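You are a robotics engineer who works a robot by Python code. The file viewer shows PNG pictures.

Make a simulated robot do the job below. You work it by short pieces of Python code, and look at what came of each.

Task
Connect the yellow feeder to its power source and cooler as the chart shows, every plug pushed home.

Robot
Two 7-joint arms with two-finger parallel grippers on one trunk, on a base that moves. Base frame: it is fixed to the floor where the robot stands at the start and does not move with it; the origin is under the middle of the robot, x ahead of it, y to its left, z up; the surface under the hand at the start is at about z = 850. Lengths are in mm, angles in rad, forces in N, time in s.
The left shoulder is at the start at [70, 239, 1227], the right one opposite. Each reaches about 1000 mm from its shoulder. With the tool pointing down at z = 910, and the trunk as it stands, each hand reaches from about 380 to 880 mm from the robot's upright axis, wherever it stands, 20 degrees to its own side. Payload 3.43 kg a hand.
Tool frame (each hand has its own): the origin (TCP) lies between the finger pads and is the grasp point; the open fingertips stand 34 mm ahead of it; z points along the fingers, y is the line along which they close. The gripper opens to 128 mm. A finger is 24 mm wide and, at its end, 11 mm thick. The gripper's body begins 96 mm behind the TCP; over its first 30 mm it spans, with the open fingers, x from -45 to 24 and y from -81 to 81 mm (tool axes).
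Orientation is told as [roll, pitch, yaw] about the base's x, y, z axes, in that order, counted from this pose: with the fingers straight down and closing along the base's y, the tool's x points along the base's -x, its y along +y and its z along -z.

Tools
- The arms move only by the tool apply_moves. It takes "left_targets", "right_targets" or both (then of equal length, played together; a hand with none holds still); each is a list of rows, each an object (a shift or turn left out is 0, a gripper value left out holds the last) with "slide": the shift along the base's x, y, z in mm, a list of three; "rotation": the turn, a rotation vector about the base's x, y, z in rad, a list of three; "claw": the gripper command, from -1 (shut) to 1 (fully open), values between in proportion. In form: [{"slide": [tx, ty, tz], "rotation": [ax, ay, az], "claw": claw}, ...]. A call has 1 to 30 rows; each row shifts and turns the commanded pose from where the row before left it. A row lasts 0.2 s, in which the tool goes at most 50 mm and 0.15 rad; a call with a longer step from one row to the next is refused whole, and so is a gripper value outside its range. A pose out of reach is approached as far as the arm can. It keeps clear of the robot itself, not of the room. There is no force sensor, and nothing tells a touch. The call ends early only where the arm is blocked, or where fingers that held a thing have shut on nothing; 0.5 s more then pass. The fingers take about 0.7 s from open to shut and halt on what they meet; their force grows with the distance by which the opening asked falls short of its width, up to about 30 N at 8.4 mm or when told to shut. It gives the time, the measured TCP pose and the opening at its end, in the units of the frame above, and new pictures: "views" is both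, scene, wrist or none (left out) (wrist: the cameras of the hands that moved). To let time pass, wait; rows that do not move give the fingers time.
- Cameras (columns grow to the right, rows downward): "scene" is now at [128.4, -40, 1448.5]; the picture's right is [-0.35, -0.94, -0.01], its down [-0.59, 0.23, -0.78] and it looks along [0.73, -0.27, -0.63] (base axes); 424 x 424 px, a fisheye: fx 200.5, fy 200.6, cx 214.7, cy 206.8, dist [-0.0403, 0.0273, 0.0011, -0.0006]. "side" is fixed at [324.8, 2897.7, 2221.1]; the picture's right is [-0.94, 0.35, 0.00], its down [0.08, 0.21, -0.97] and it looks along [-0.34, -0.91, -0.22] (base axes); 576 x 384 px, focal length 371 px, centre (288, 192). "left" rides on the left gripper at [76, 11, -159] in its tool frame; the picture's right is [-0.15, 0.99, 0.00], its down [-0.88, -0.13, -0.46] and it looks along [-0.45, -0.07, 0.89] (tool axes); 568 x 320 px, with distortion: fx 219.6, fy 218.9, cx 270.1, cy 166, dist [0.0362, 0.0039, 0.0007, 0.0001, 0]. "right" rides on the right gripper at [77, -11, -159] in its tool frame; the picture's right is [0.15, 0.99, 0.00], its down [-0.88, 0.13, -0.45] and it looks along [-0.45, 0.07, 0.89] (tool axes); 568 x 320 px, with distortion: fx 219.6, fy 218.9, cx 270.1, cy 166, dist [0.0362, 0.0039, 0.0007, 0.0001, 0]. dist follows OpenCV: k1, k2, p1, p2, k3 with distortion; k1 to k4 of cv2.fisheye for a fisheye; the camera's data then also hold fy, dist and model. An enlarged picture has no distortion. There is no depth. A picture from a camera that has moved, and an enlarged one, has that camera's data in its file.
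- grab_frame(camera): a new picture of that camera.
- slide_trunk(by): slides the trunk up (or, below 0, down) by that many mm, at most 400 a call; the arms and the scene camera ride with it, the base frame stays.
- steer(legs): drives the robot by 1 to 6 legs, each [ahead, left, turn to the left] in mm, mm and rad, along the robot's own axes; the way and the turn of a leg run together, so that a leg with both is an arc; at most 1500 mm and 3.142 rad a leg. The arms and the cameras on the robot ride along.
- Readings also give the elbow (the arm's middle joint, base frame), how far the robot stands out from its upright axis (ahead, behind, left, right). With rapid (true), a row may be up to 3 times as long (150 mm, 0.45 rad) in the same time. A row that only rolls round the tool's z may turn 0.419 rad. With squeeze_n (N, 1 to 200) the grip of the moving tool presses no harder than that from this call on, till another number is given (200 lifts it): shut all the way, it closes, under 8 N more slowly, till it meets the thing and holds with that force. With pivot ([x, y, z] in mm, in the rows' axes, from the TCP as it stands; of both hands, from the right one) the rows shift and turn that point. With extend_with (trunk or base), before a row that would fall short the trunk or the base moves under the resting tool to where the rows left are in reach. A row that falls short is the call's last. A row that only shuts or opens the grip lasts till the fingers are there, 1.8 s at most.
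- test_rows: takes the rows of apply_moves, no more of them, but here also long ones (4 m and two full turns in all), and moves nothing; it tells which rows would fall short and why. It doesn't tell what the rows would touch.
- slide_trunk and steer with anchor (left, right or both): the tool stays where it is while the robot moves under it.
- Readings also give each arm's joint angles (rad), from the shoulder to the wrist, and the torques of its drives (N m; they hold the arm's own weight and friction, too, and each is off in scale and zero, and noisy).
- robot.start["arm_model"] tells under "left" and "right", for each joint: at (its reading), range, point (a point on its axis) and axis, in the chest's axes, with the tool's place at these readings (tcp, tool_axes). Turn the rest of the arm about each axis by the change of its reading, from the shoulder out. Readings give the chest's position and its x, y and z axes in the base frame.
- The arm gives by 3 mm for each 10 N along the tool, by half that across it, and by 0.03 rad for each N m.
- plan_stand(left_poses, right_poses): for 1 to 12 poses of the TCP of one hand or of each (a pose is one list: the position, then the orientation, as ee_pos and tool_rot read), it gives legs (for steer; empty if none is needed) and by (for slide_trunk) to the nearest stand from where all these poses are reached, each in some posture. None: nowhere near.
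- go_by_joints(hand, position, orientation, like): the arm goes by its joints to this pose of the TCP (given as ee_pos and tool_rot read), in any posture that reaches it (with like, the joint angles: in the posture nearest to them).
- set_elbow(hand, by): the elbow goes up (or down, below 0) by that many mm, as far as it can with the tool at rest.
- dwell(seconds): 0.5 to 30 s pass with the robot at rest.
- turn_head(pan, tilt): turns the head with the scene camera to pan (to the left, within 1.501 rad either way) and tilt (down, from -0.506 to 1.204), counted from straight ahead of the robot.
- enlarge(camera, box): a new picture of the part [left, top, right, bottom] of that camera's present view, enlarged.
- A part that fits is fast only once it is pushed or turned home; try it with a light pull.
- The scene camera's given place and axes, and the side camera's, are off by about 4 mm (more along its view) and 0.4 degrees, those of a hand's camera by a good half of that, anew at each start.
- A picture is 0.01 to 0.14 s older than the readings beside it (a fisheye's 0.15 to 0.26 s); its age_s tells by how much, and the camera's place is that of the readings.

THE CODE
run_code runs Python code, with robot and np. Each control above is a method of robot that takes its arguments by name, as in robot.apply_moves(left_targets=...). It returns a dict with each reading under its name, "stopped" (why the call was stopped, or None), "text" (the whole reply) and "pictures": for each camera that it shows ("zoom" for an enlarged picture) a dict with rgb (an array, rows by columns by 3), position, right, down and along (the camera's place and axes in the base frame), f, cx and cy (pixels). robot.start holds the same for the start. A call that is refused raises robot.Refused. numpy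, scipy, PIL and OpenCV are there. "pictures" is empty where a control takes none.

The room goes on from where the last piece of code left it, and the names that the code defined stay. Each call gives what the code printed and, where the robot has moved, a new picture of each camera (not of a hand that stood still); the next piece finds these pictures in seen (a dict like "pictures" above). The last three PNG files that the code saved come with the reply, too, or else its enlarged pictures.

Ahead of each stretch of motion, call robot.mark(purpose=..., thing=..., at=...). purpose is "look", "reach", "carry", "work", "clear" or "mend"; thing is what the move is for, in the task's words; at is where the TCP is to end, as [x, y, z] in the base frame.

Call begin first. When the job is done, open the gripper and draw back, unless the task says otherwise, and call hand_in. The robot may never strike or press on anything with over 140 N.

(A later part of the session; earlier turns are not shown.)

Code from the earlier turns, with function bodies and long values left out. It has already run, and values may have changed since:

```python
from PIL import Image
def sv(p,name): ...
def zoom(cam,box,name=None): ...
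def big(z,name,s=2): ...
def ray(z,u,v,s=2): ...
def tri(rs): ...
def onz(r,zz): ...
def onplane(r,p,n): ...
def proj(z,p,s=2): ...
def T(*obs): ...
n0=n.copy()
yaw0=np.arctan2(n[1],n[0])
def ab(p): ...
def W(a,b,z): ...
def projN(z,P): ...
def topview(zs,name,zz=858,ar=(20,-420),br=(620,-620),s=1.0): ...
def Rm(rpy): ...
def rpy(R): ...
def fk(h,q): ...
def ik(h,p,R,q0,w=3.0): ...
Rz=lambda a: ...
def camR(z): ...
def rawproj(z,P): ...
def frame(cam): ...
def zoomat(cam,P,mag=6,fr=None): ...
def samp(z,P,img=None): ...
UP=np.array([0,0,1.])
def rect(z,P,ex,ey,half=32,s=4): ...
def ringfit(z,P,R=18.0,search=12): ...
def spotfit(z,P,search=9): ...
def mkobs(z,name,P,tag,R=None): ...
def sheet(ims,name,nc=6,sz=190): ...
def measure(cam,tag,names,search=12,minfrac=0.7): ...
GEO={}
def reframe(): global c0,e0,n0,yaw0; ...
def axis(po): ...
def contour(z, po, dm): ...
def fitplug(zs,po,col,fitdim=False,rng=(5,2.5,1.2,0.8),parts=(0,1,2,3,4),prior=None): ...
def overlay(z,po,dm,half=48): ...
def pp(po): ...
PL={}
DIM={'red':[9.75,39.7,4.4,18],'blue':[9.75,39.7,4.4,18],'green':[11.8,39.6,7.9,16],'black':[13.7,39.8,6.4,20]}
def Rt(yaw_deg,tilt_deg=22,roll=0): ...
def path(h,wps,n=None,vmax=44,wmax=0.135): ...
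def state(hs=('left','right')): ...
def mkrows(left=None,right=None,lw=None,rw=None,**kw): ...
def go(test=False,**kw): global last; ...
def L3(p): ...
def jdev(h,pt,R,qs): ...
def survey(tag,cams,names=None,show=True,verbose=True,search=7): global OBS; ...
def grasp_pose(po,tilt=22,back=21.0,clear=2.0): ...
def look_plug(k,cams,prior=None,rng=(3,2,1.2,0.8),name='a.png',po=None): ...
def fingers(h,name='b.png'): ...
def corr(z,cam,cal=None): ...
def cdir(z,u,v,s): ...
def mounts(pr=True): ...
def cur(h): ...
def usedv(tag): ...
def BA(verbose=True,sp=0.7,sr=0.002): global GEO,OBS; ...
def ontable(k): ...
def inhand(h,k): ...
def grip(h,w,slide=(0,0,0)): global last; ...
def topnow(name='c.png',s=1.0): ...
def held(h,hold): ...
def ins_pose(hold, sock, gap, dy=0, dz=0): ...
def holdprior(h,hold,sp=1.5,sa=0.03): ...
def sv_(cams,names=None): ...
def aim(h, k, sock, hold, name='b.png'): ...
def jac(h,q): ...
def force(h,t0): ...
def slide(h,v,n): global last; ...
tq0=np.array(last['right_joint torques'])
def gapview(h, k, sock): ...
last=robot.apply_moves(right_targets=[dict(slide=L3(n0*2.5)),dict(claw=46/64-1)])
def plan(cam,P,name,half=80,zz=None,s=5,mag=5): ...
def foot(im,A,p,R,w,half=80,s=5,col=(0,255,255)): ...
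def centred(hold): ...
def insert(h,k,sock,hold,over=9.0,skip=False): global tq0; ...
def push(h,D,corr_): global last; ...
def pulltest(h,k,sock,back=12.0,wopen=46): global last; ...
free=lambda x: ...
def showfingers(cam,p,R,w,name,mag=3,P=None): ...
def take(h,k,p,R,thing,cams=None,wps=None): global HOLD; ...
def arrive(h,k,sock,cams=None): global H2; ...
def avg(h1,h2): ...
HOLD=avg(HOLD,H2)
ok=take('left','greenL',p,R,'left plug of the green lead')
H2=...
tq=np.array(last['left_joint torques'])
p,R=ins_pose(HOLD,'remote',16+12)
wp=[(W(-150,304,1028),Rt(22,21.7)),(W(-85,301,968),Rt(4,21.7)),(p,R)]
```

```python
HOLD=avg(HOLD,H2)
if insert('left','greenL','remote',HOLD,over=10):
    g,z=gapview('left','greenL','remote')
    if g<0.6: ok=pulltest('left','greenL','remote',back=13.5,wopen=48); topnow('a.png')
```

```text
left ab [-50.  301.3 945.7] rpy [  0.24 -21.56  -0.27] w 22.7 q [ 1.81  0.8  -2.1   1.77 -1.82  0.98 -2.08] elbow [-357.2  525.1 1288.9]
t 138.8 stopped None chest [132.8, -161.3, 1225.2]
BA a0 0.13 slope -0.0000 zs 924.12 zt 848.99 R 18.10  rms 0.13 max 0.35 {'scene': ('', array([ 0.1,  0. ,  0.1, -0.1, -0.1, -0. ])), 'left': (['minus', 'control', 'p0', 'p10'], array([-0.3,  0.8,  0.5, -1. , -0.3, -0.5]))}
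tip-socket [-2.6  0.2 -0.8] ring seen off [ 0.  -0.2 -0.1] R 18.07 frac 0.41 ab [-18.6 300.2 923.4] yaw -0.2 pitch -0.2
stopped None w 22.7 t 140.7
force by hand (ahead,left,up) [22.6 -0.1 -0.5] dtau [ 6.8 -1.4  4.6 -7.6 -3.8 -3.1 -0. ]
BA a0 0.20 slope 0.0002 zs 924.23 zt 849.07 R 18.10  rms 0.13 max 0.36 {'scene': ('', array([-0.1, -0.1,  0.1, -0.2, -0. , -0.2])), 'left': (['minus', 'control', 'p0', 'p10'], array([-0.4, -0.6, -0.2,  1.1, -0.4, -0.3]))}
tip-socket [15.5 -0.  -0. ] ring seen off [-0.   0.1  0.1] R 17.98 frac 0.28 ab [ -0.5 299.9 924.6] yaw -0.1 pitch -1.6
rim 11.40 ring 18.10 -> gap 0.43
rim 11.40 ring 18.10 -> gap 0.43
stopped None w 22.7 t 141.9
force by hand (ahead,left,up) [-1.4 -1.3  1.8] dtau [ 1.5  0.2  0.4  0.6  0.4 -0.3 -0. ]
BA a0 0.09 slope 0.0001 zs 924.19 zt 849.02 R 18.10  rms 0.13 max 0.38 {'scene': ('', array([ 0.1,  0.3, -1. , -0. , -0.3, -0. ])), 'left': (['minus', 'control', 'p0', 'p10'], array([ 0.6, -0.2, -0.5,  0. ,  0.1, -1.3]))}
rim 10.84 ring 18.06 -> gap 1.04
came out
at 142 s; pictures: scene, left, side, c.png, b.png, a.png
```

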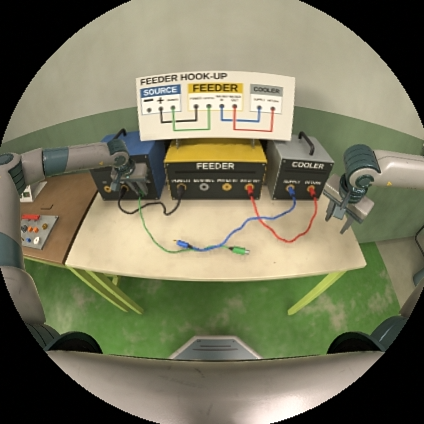

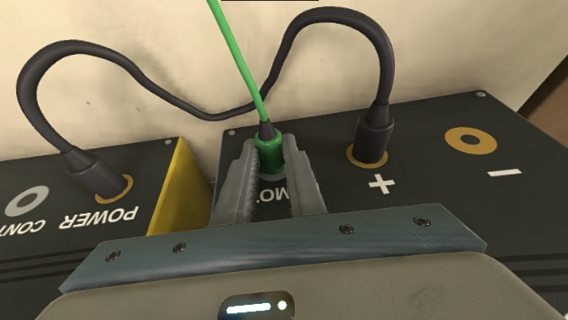

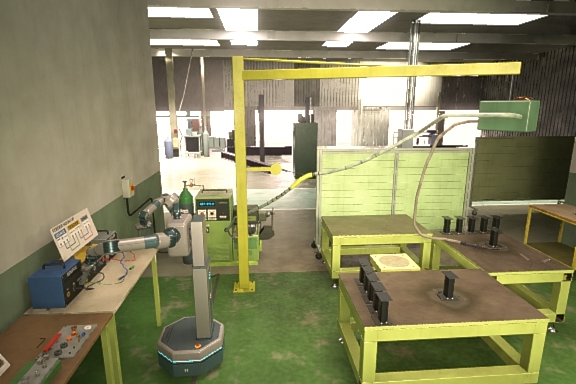

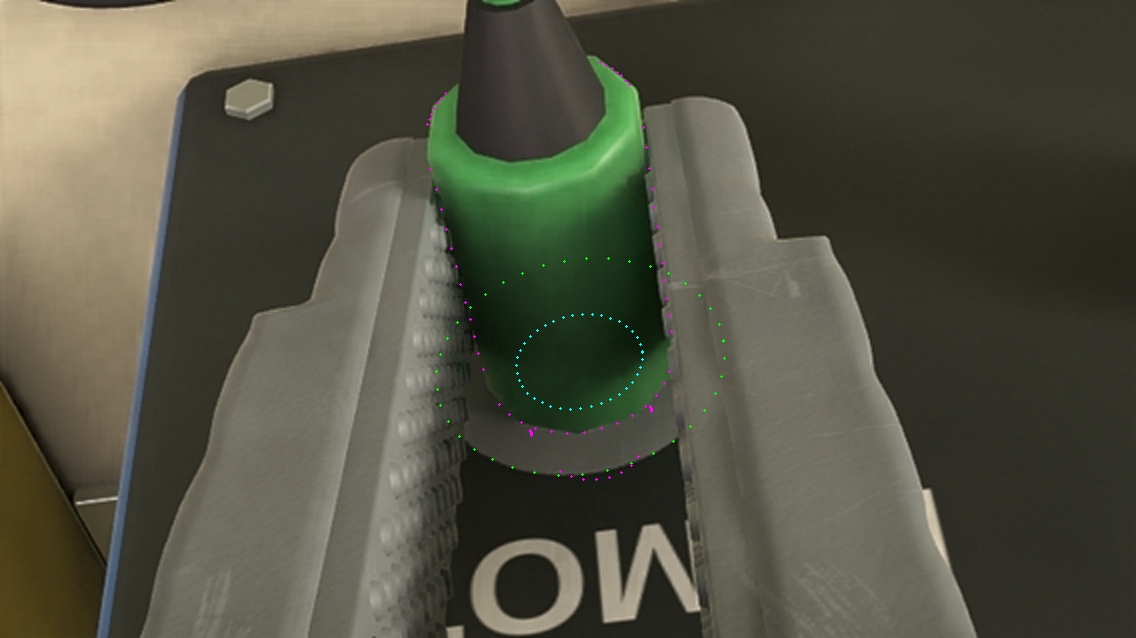

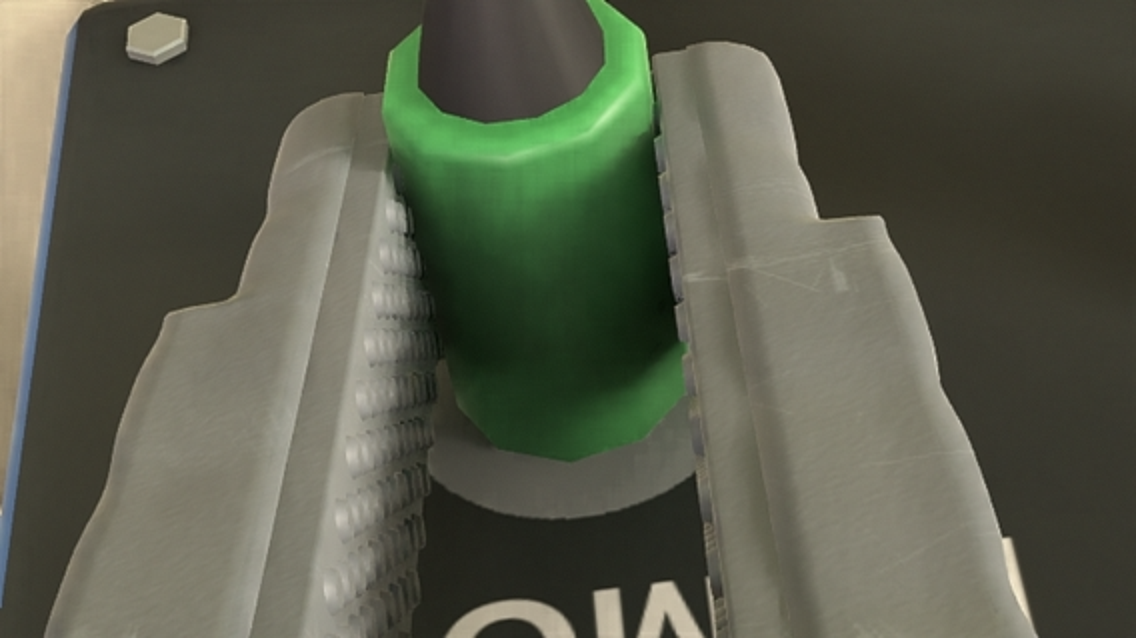

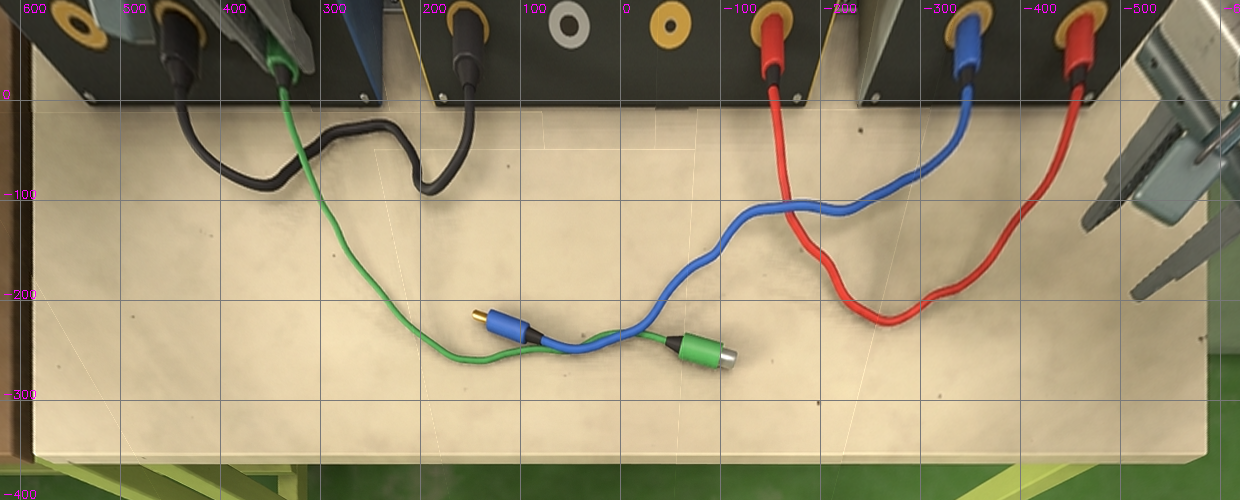

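```python
p,R=cur('left')
robot.mark(purpose='work',thing='push the green plug home in REMOTE',at=L3(p+n0))
slide('left',n0*17,4); force('left',tq0); sv_(['scene','left']); g,z=gapview('left','greenL','remote'); big(z,'a.png'); aim('left','greenL','remote',HOLD,'c.png')
robot.mark(purpose='work',thing='light pull on the green plug in REMOTE',at=L3(p))
slide('left',-n0*18.5,4); force('left',tq0); sv_(['scene','left']); g,z=gapview('left','greenL','remote'); big(z,'b.png'); aim('left','greenL','remote',HOLD,'c.png')
```

```text
stopped None w 22.7 t 143.2
force by hand (ahead,left,up) [31.  -0.3 -2.2] dtau [  8.6  -2.2   5.6 -10.1  -5.2  -4.3   0. ]
BA a0 -0.08 slope -0.0002 zs 924.16 zt 848.98 R 18.10  rms 0.14 max 0.43 {'scene': ('', array([ 0.1, -0.2,  0.9, -0.1, -0.1, -0.1])), 'left': (['minus', 'control', 'p0', 'p10'], array([-0.3, -0.5,  0.7,  0.3, -0.6,  0.4]))}
rim 11.52 ring 18.14 -> gap 0.34
tip-socket [15.6 -0.  -0.1] ring seen off [ 0.   0.1 -0. ] R 18.17 frac 0.28 ab [ -0.4 300.  924.6] yaw -0.1 pitch -1.9
stopped None w 22.7 t 144.3
force by hand (ahead,left,up) [-5.4 -1.5  1.8] dtau [-0.2  0.3 -0.3  2.3  1.   0.1  0. ]
BA a0 -0.01 slope 0.0001 zs 924.18 zt 849.00 R 18.10  rms 0.14 max 0.45 {'scene': ('', array([ 0.1,  0.3, -1.4, -0. , -0.1,  0.2])), 'left': (['minus', 'control', 'p0', 'p10'], array([ 1. , -0.4, -0.4,  0.9,  2.6, -2. ]))}
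rim 10.70 ring 18.06 -> gap 1.21
tip-socket [15.2 -0.2  0.3] ring seen off [-0.  -0.4  0.5] R 17.62 frac 0.28 ab [ -0.8 299.7 924.4] yaw -0.1 pitch 0.0
at 144 s; pictures: scene, side, a.png, b.png, c.png
```

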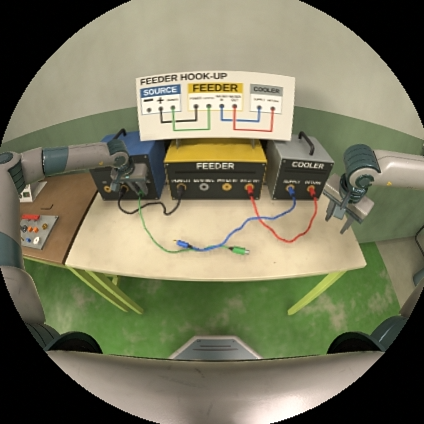

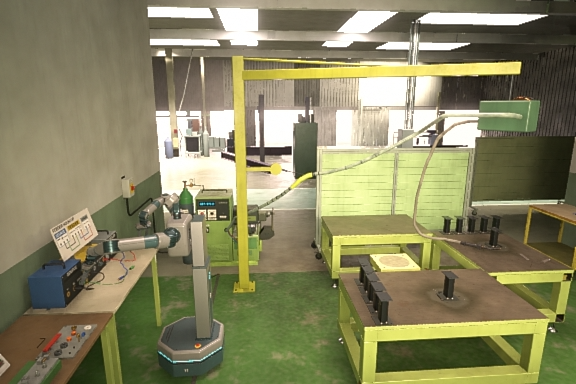

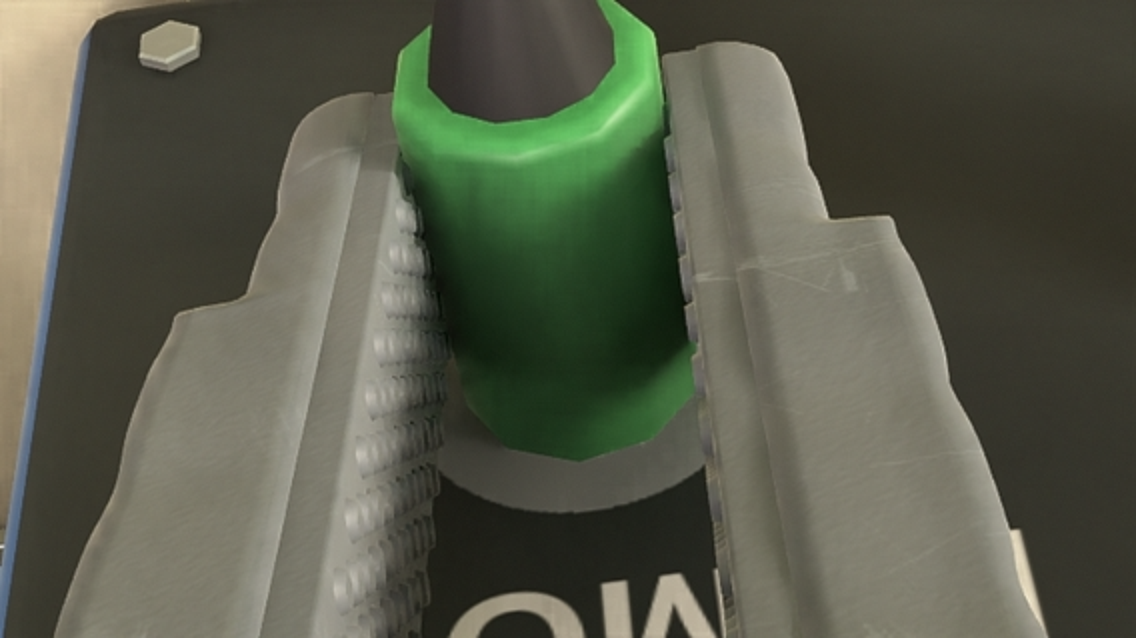

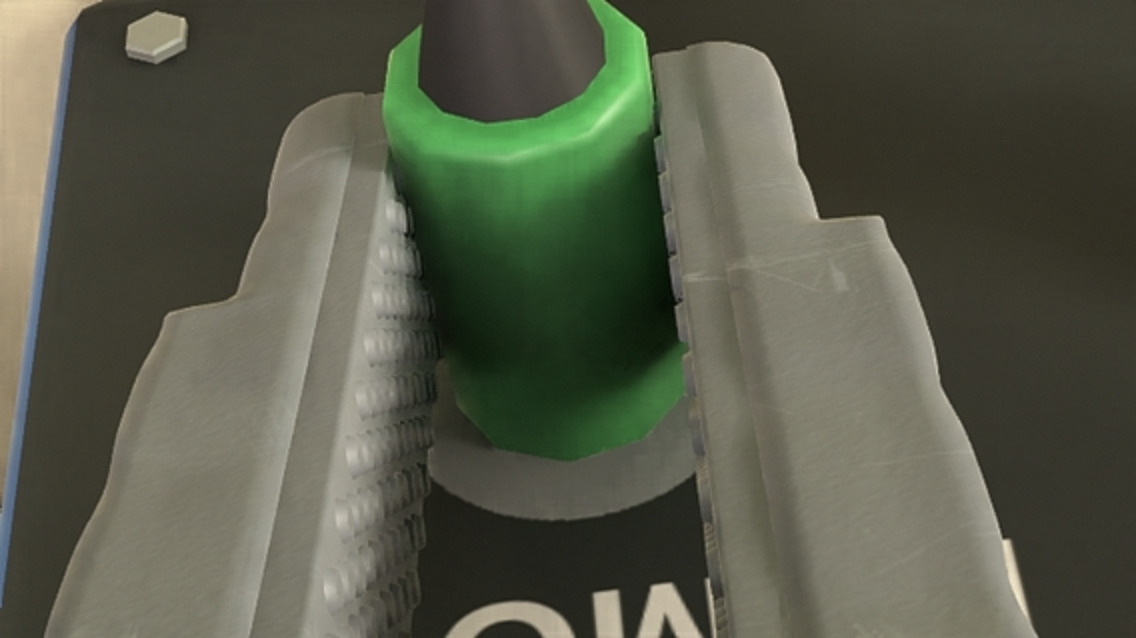

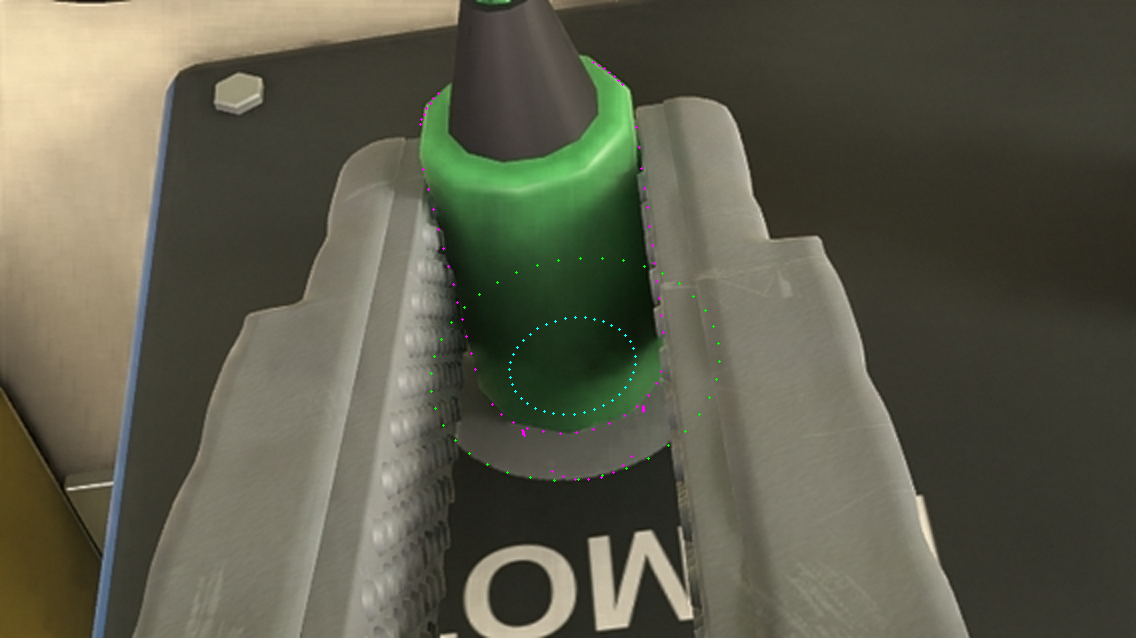

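```python
p,R=cur('left')
robot.mark(purpose='clear',thing='green plug in REMOTE',at=L3(p-R[:,2]*60))
last=robot.apply_moves(left_targets=[dict(slide=L3(n0*3.5)),dict(slide=L3(n0*3.5)),dict(claw=44/64-1)])
sv_(['scene','left']); g,z=gapview('left','greenL','remote'); big(z,'b.png')
zs=look_plug('greenR',['scene'],po=np.r_[W(-256,-100,GEO['zt']+12),yaw0+np.radians(-105),0],prior=ontable('greenR'))
zs=look_plug('blueL',['scene'],po=np.r_[W(-220,131,GEO['zt']+10),yaw0+np.radians(70),0],prior=ontable('blueL'))
im,A=plan('scene',W(-235,20,850),'c.png',half=150,s=3,mag=4)
for k in['greenR','blueL']:
    p,R=grasp_pose(PL[k],20,back=22); foot(im,A,p,R,2*DIM[k[:-1]][0]+8,half=150,s=3)
Image.fromarray(im).save('c.png')
```

```text
BA a0 -0.00 slope -0.0000 zs 924.34 zt 849.16 R 18.10  rms 0.14 max 0.43 {'scene': ('', array([-0.2, -0.1,  0.1, -0.3,  0.1, -0.2])), 'left': (['minus', 'control', 'p0', 'p10'], array([ 0.2,  0.2, -0. , -0.3, -0.2,  2.3]))}
rim 10.64 ring 18.06 -> gap 1.25
greenR ab [-257.1  -99.5  861.3] yaw -107.2 pitch 1.0
blueL ab [-218.7  130.6  858.6] yaw 68.7 pitch -0.8
at 145 s; pictures: scene, left, side, b.png, a.png, c.png
```

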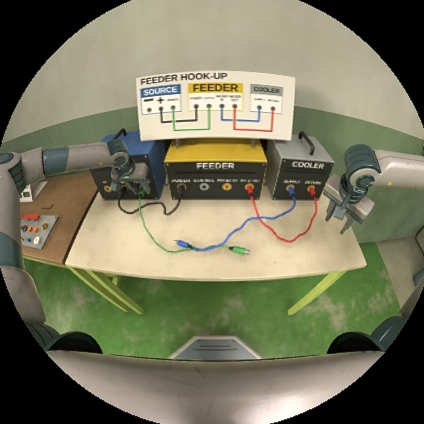

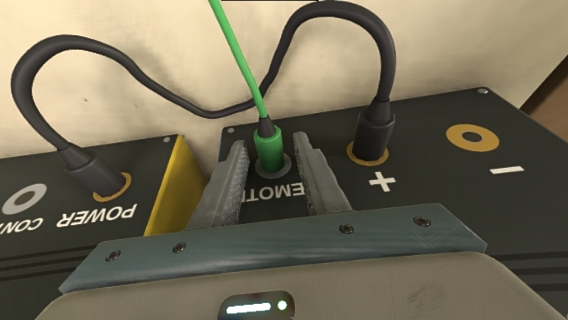

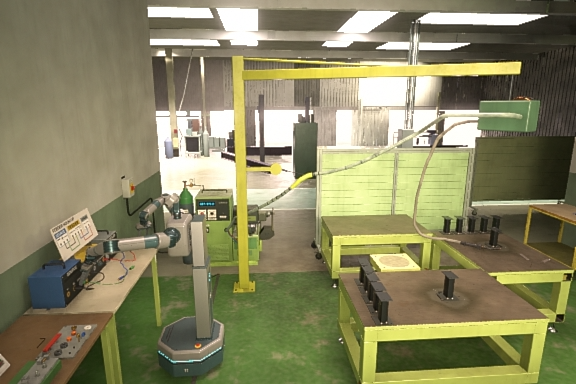

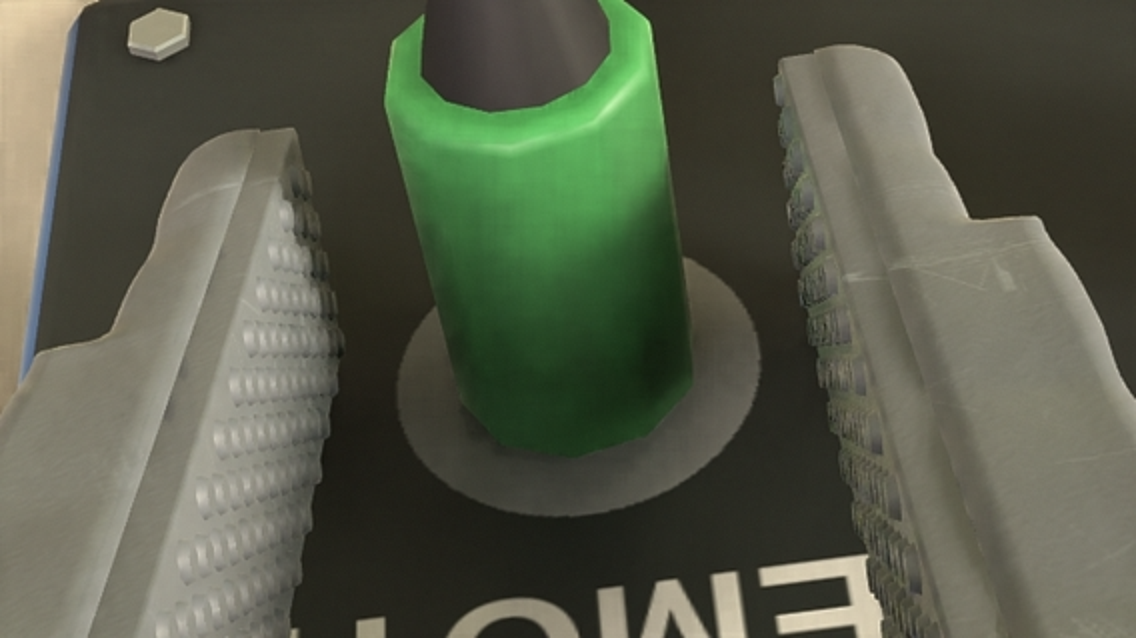

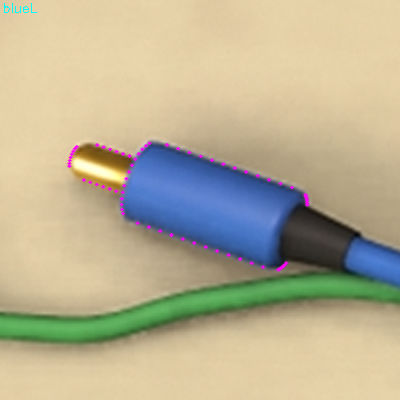

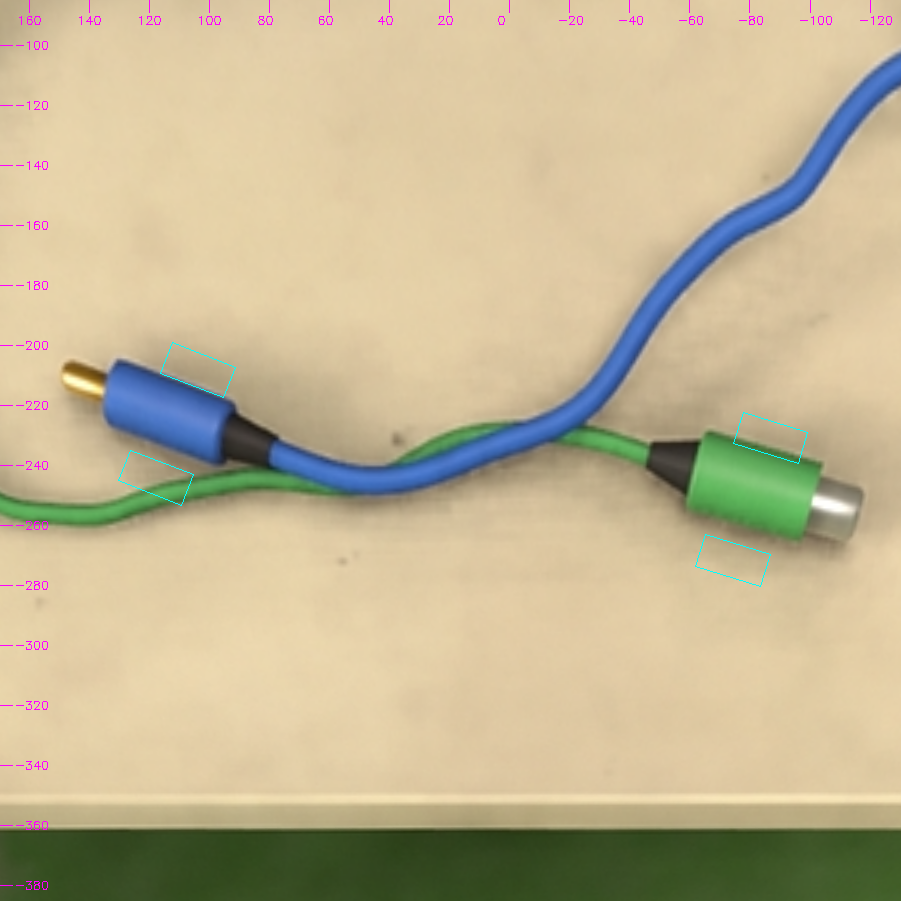

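```python
p,R=grasp_pose(PL['blueL'],19,back=23,clear=1.5); ax=axis(PL['blueL'])*[1,1,0]; pre=p+ax*22-R[:,1]*4+UP*42
pl_,Rl_=cur('left')
robot.mark(purpose='reach',thing='left plug of the blue lead',at=L3(p))
kw=dict(left=[(pl_-Rl_[:,2]*55,Rl_),(W(-195,160,985),Rt(55,20)),(pre,R)],lw=(34,0.4))
go(test=True,**kw); go(**kw)
sv_(['scene','left']); state(['left'])
zs=look_plug('blueL',['left','scene'],prior=free)
p,R=grasp_pose(PL['blueL'],21.5+np.degrees(PL['blueL'][4]),back=23,clear=1.2); ax=axis(PL['blueL'])*[1,1,0]
showfingers('left',p+ax*20-R[:,1]*4,R,34,'b.png',2.2); showfingers('scene',p+ax*20-R[:,1]*4,R,34,'c.png',7)
```

```text
13 every row is in reach
left ab [-218.2  117.4  928.7] rpy [  0.17 -19.12  68.79] w 34.7 q [ 1.77  0.34 -2.02  2.02 -1.67  1.46 -0.28] elbow [-263.1  355.5 1293.4]
t 148.6 stopped None chest [130.7, -161.9, 1225.8]
BA a0 -0.06 slope 0.0001 zs 924.18 zt 849.05 R 18.10  rms 0.14 max 0.43 {'scene': ('', array([ 0.1,  0. ,  0.1,  0. , -0.2, -0.1])), 'left': (['control', 'p0', 'p1', 'p5', 'p10'], array([-0.2,  0.4,  0.2, -0.6, -1.6,  0.1]))}
left ab [-217.2  117.7  928.6] rpy [  0.02 -19.12  68.87] w 34.7 q [ 1.77  0.34 -2.02  2.02 -1.67  1.46 -0.28] elbow [-263.1  355.8 1293.4]
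t 148.6 stopped None chest [130.7, -161.9, 1225.8]
blueL ab [-218.7  130.7  857.9] yaw 69.0 pitch -1.8
at 149 s; pictures: scene, left, side, a.png, b.png, c.png
```

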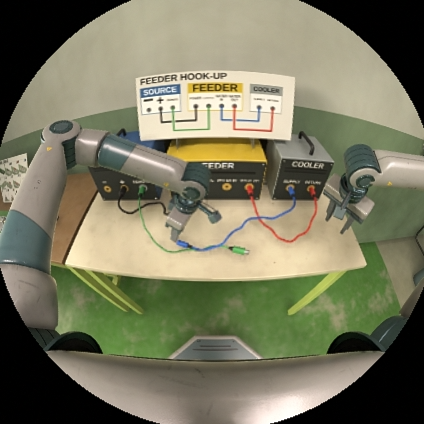

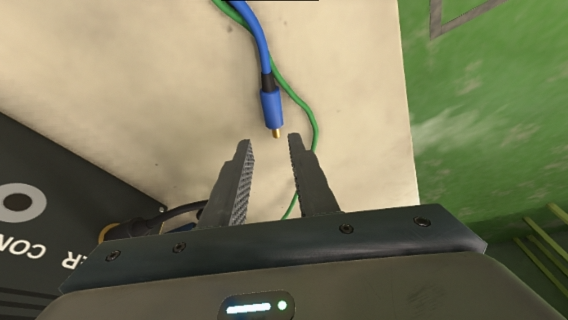

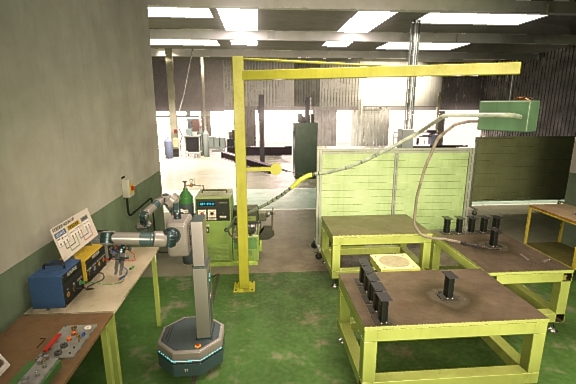

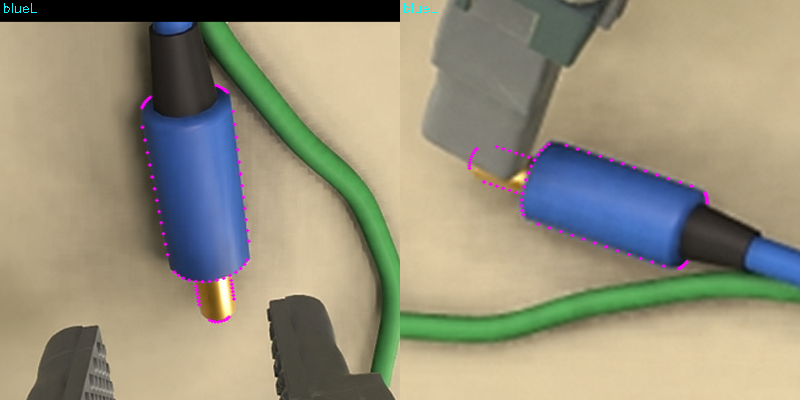

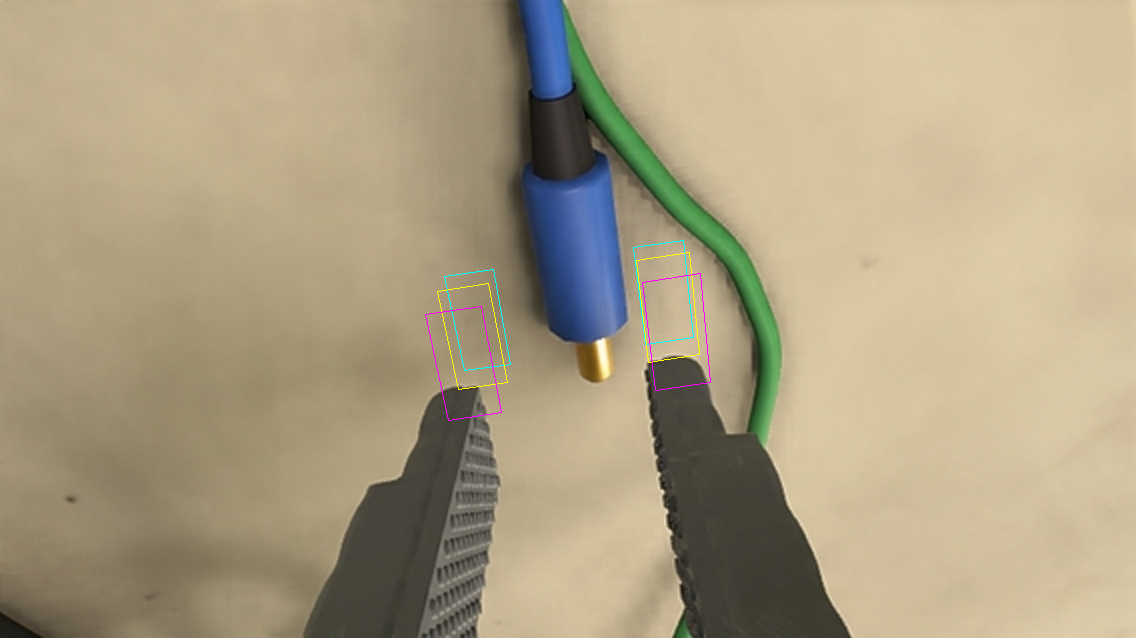

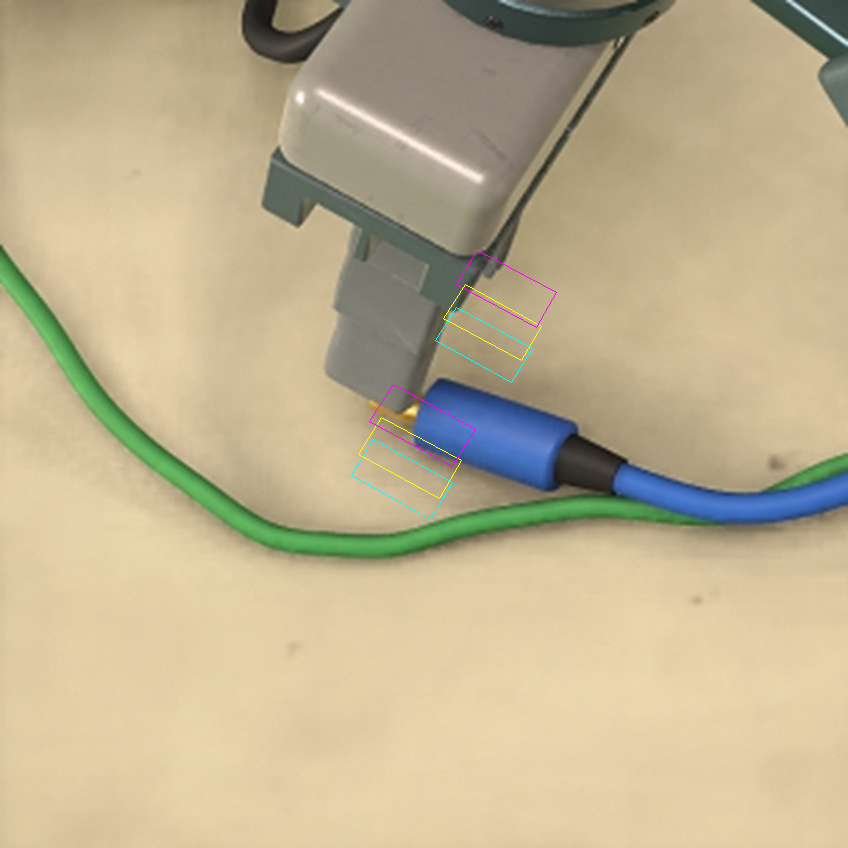

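```python
p,R=grasp_pose(PL['blueL'],19.5,back=22.5,clear=0.9); q=p-R[:,1]*4.5
ok=take('left','blueL',q,R,'left plug of the blue lead',wps=[(q+ax*22+UP*8,R),(q+ax*19+UP*0.7,R),(q,R)])
topnow()
```

```text
left ab [-225.   101.6  886.4] rpy [ -0.07 -19.4   68.91] w 34.2 q [ 1.69  0.28 -2.05  1.99 -1.74  1.45 -0.22] elbow [-256.3  332.2 1259.9]
t 150.2 stopped None chest [130.6, -161.5, 1225.8]
BA a0 -0.05 slope -0.0001 zs 924.21 zt 849.09 R 18.10  rms 0.14 max 0.40 {'scene': ('', array([ 0.1,  0.1, -0. ,  0.1, -0.4, -0.2])), 'left': (['p0', 'p5', 'p10'], array([-0. , -0.2, -0.3, -0.1, -0.4, -0.2]))}
blueL ab [-221.2  125.1  857.8] yaw 68.8 pitch -1.0
in hand: front [-13.3   4.4  35. ] mid [ 5.4  4.5 28. ] tilt 20.4 side -0.2 finger clearance 1.2
off target [0.2 1.9 0.4]
check first
at 150 s; pictures: scene, left, side, a.png, c.png
```

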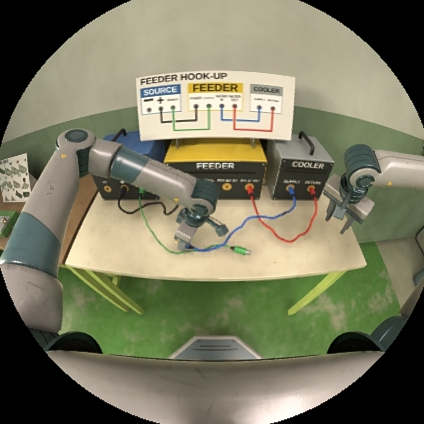

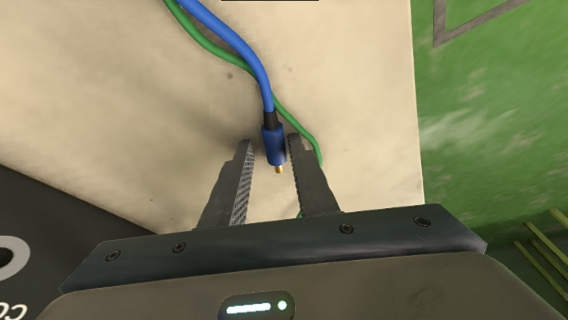

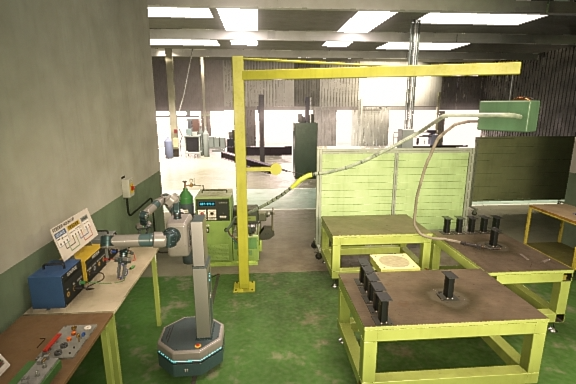

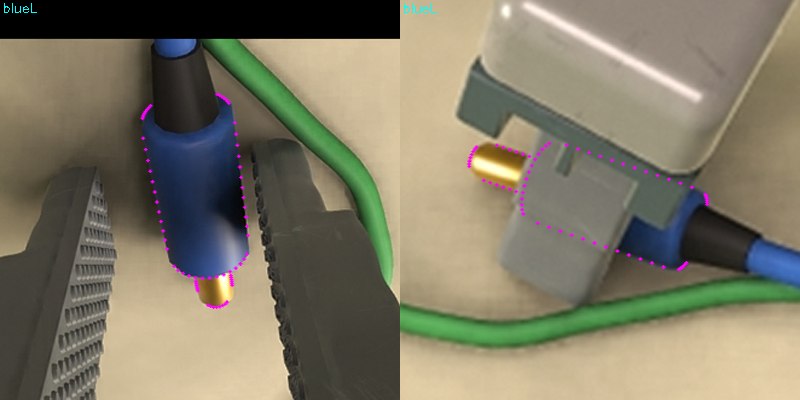

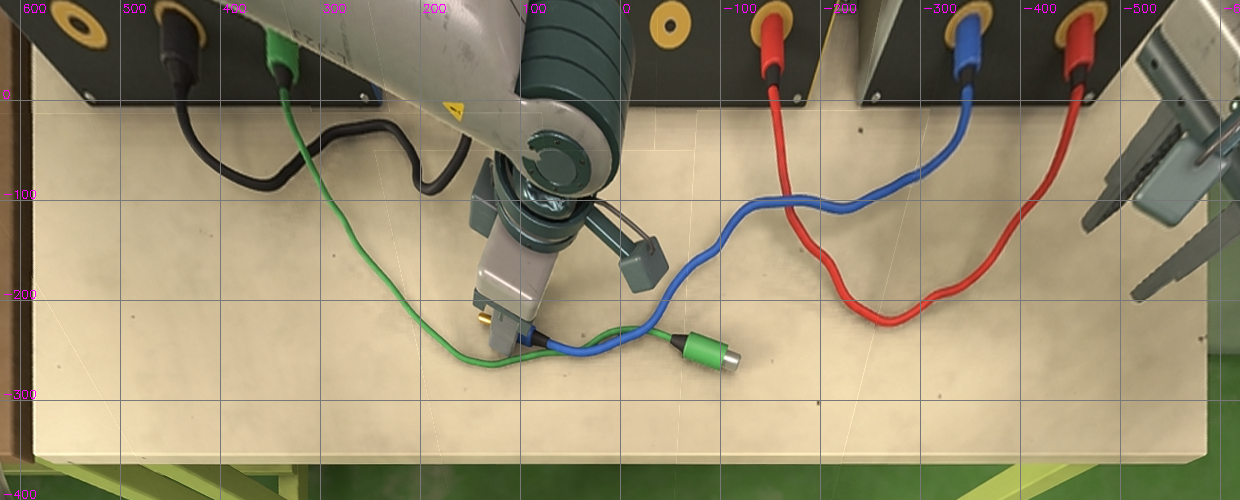

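```python
p_,R=cur('left'); lat=-R[:,1]; q=p_+lat*9-ax*8
PL['blueL'][:3]+=lat*8.5
def take2(h,k,q,R,thing,wps,vmax):
    global HOLD
    robot.mark(purpose='reach',thing=thing,at=L3(q))
    go(**{h:wps},vmax=vmax); sv_(['scene',h]); po=PL[k].copy()
    look_plug(k,[h,'scene'],prior=lambda x:np.r_[(x[2]-po[2])/0.7,(x[4]-po[4])/.02],rng=(4,3,2,1.2,0.8)); HOLD=inhand(h,k)
    F,a=HOLD; m=F-20*a
    if not(-25<F[0]<-16 and m[2]<32.5): print('check first'); return False
    grip(h,0); HOLD=centred(HOLD); sv_(['scene',h])
    look_plug(k,[h,'scene'],po=held(h,HOLD),prior=holdprior(h,HOLD,0.7,0.02),name='b.png'); HOLD=inhand(h,k); return True
ok=take2('left','blueL',q,R,'left plug of the blue lead',[(p_+lat*12-ax*1,R),(q,R)],8)
```

```text
left ab [-219.9   90.2  886.5] rpy [  0.   -19.68  68.97] w 34.2 q [ 1.68  0.26 -2.04  1.96 -1.73  1.46 -0.23] elbow [-250.1  322.4 1260. ]
t 151.7 stopped None chest [130.7, -162.0, 1225.8]
BA a0 -0.18 slope -0.0001 zs 924.23 zt 849.17 R 18.10  rms 0.14 max 0.40 {'scene': ('', array([-0.2,  0.1,  0. ,  0.1, -0.3, -0.4])), 'left': (['control', 'p0', 'p5', 'p10'], array([-0.4, -0.3, -0.4,  0.8, -1.3, -1.2]))}
blueL ab [-212.1  116.6  858.7] yaw 61.1 pitch -1.8
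in hand: front [-17.    2.8  35.6] mid [ 1.5  5.5 28.4] tilt 21.4 side -7.9 finger clearance 1.4
width 18.3 None 152.3
BA a0 0.13 slope -0.0000 zs 924.17 zt 849.14 R 18.10  rms 0.13 max 0.41 {'scene': ('', array([ 0.1,  0.1, -0.1,  0. , -0.1,  0. ])), 'left': (['control', 'p0', 'p10'], array([ 0. ,  0.2, -0.4, -0.6, -0.6, -0.3]))}
blueL ab [-210.3  115.6  858.9] yaw 68.2 pitch -1.8
in hand: front [-18.4  -0.4  36.1] mid [ 0.3 -0.1 28.9] tilt 21.0 side -0.6 finger clearance 1.7
at 152 s; pictures: scene, left, side, a.png, b.png
```

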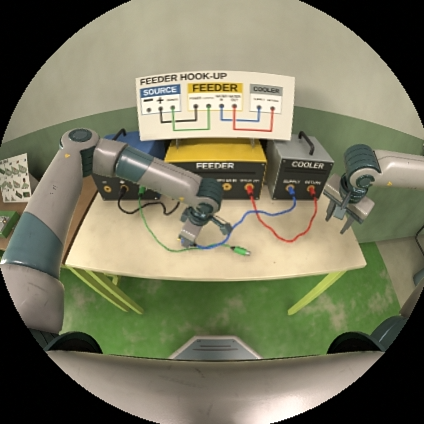

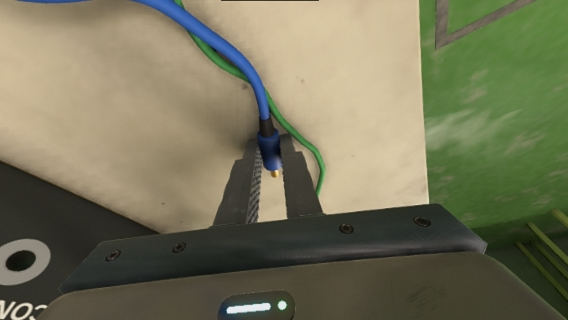

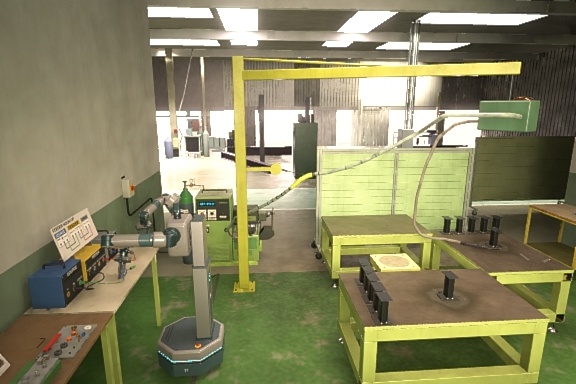

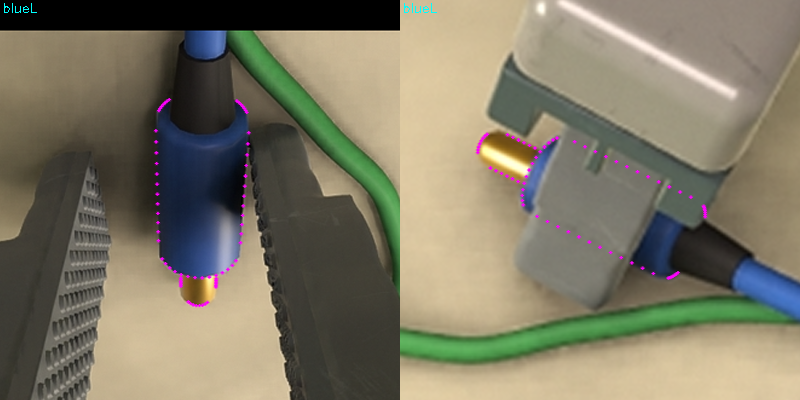

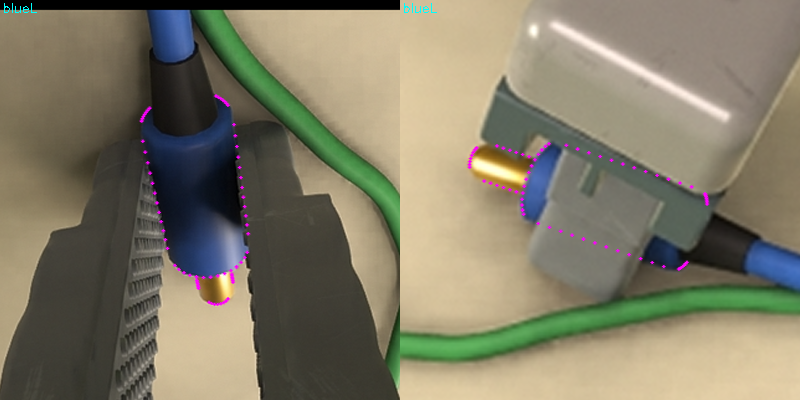

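```python
p,R=ins_pose(HOLD,'win',18+14)
robot.mark(purpose='carry',thing='blue plug to the feeder WATER IN socket',at=L3(p))
wp=[(W(-218,86,935),Rt(62,20)),(W(-190,10,975),Rt(20,21)),(W(-115,-40,962),Rt(1,21)),(p,R)]
go(test=True,left=wp,vmax=30); go(left=wp,vmax=30)
arrive('left','blueL','win')
```

```text
14 every row is in reach
left ab [-63.5 -45.1 951.3] rpy [ -0.02 -21.25   0.52] w 18.3 q [ 1.74  0.12 -1.96  1.56 -1.79  1.17 -1.61] elbow [-245.9  261.6 1283.8]
t 155.7 stopped None chest [130.9, -162.4, 1225.5]
BA a0 0.08 slope -0.0001 zs 924.32 zt 849.29 R 18.11  rms 0.13 max 0.41 {'scene': ('', array([-0. ,  0. , -0.1,  0. , -0.1, -0. ])), 'left': (['control', 'wout', 'supply', 'p0', 'p2', 'p8', 'p10'], array([ 0.2, -0.2, -0.1, -0.2, -0.9, -0.5]))}
blueL ab [-33.4 -44.9 924. ] yaw 0.4 pitch 0.3
in hand: front [-18.3  -0.2  36.1] mid [ 0.4 -0.1 28.9] tilt 20.9 side -0.1 finger clearance 65.6
tip-socket [-15.4   0.2  -0.3] ring seen off [-0.  -0.1 -0. ] R 18.10 frac 0.55 ab [-33.4 -44.9 924. ] yaw 0.4 pitch 0.3
at 156 s; pictures: scene, left, side, a.png, b.png, c.png
```

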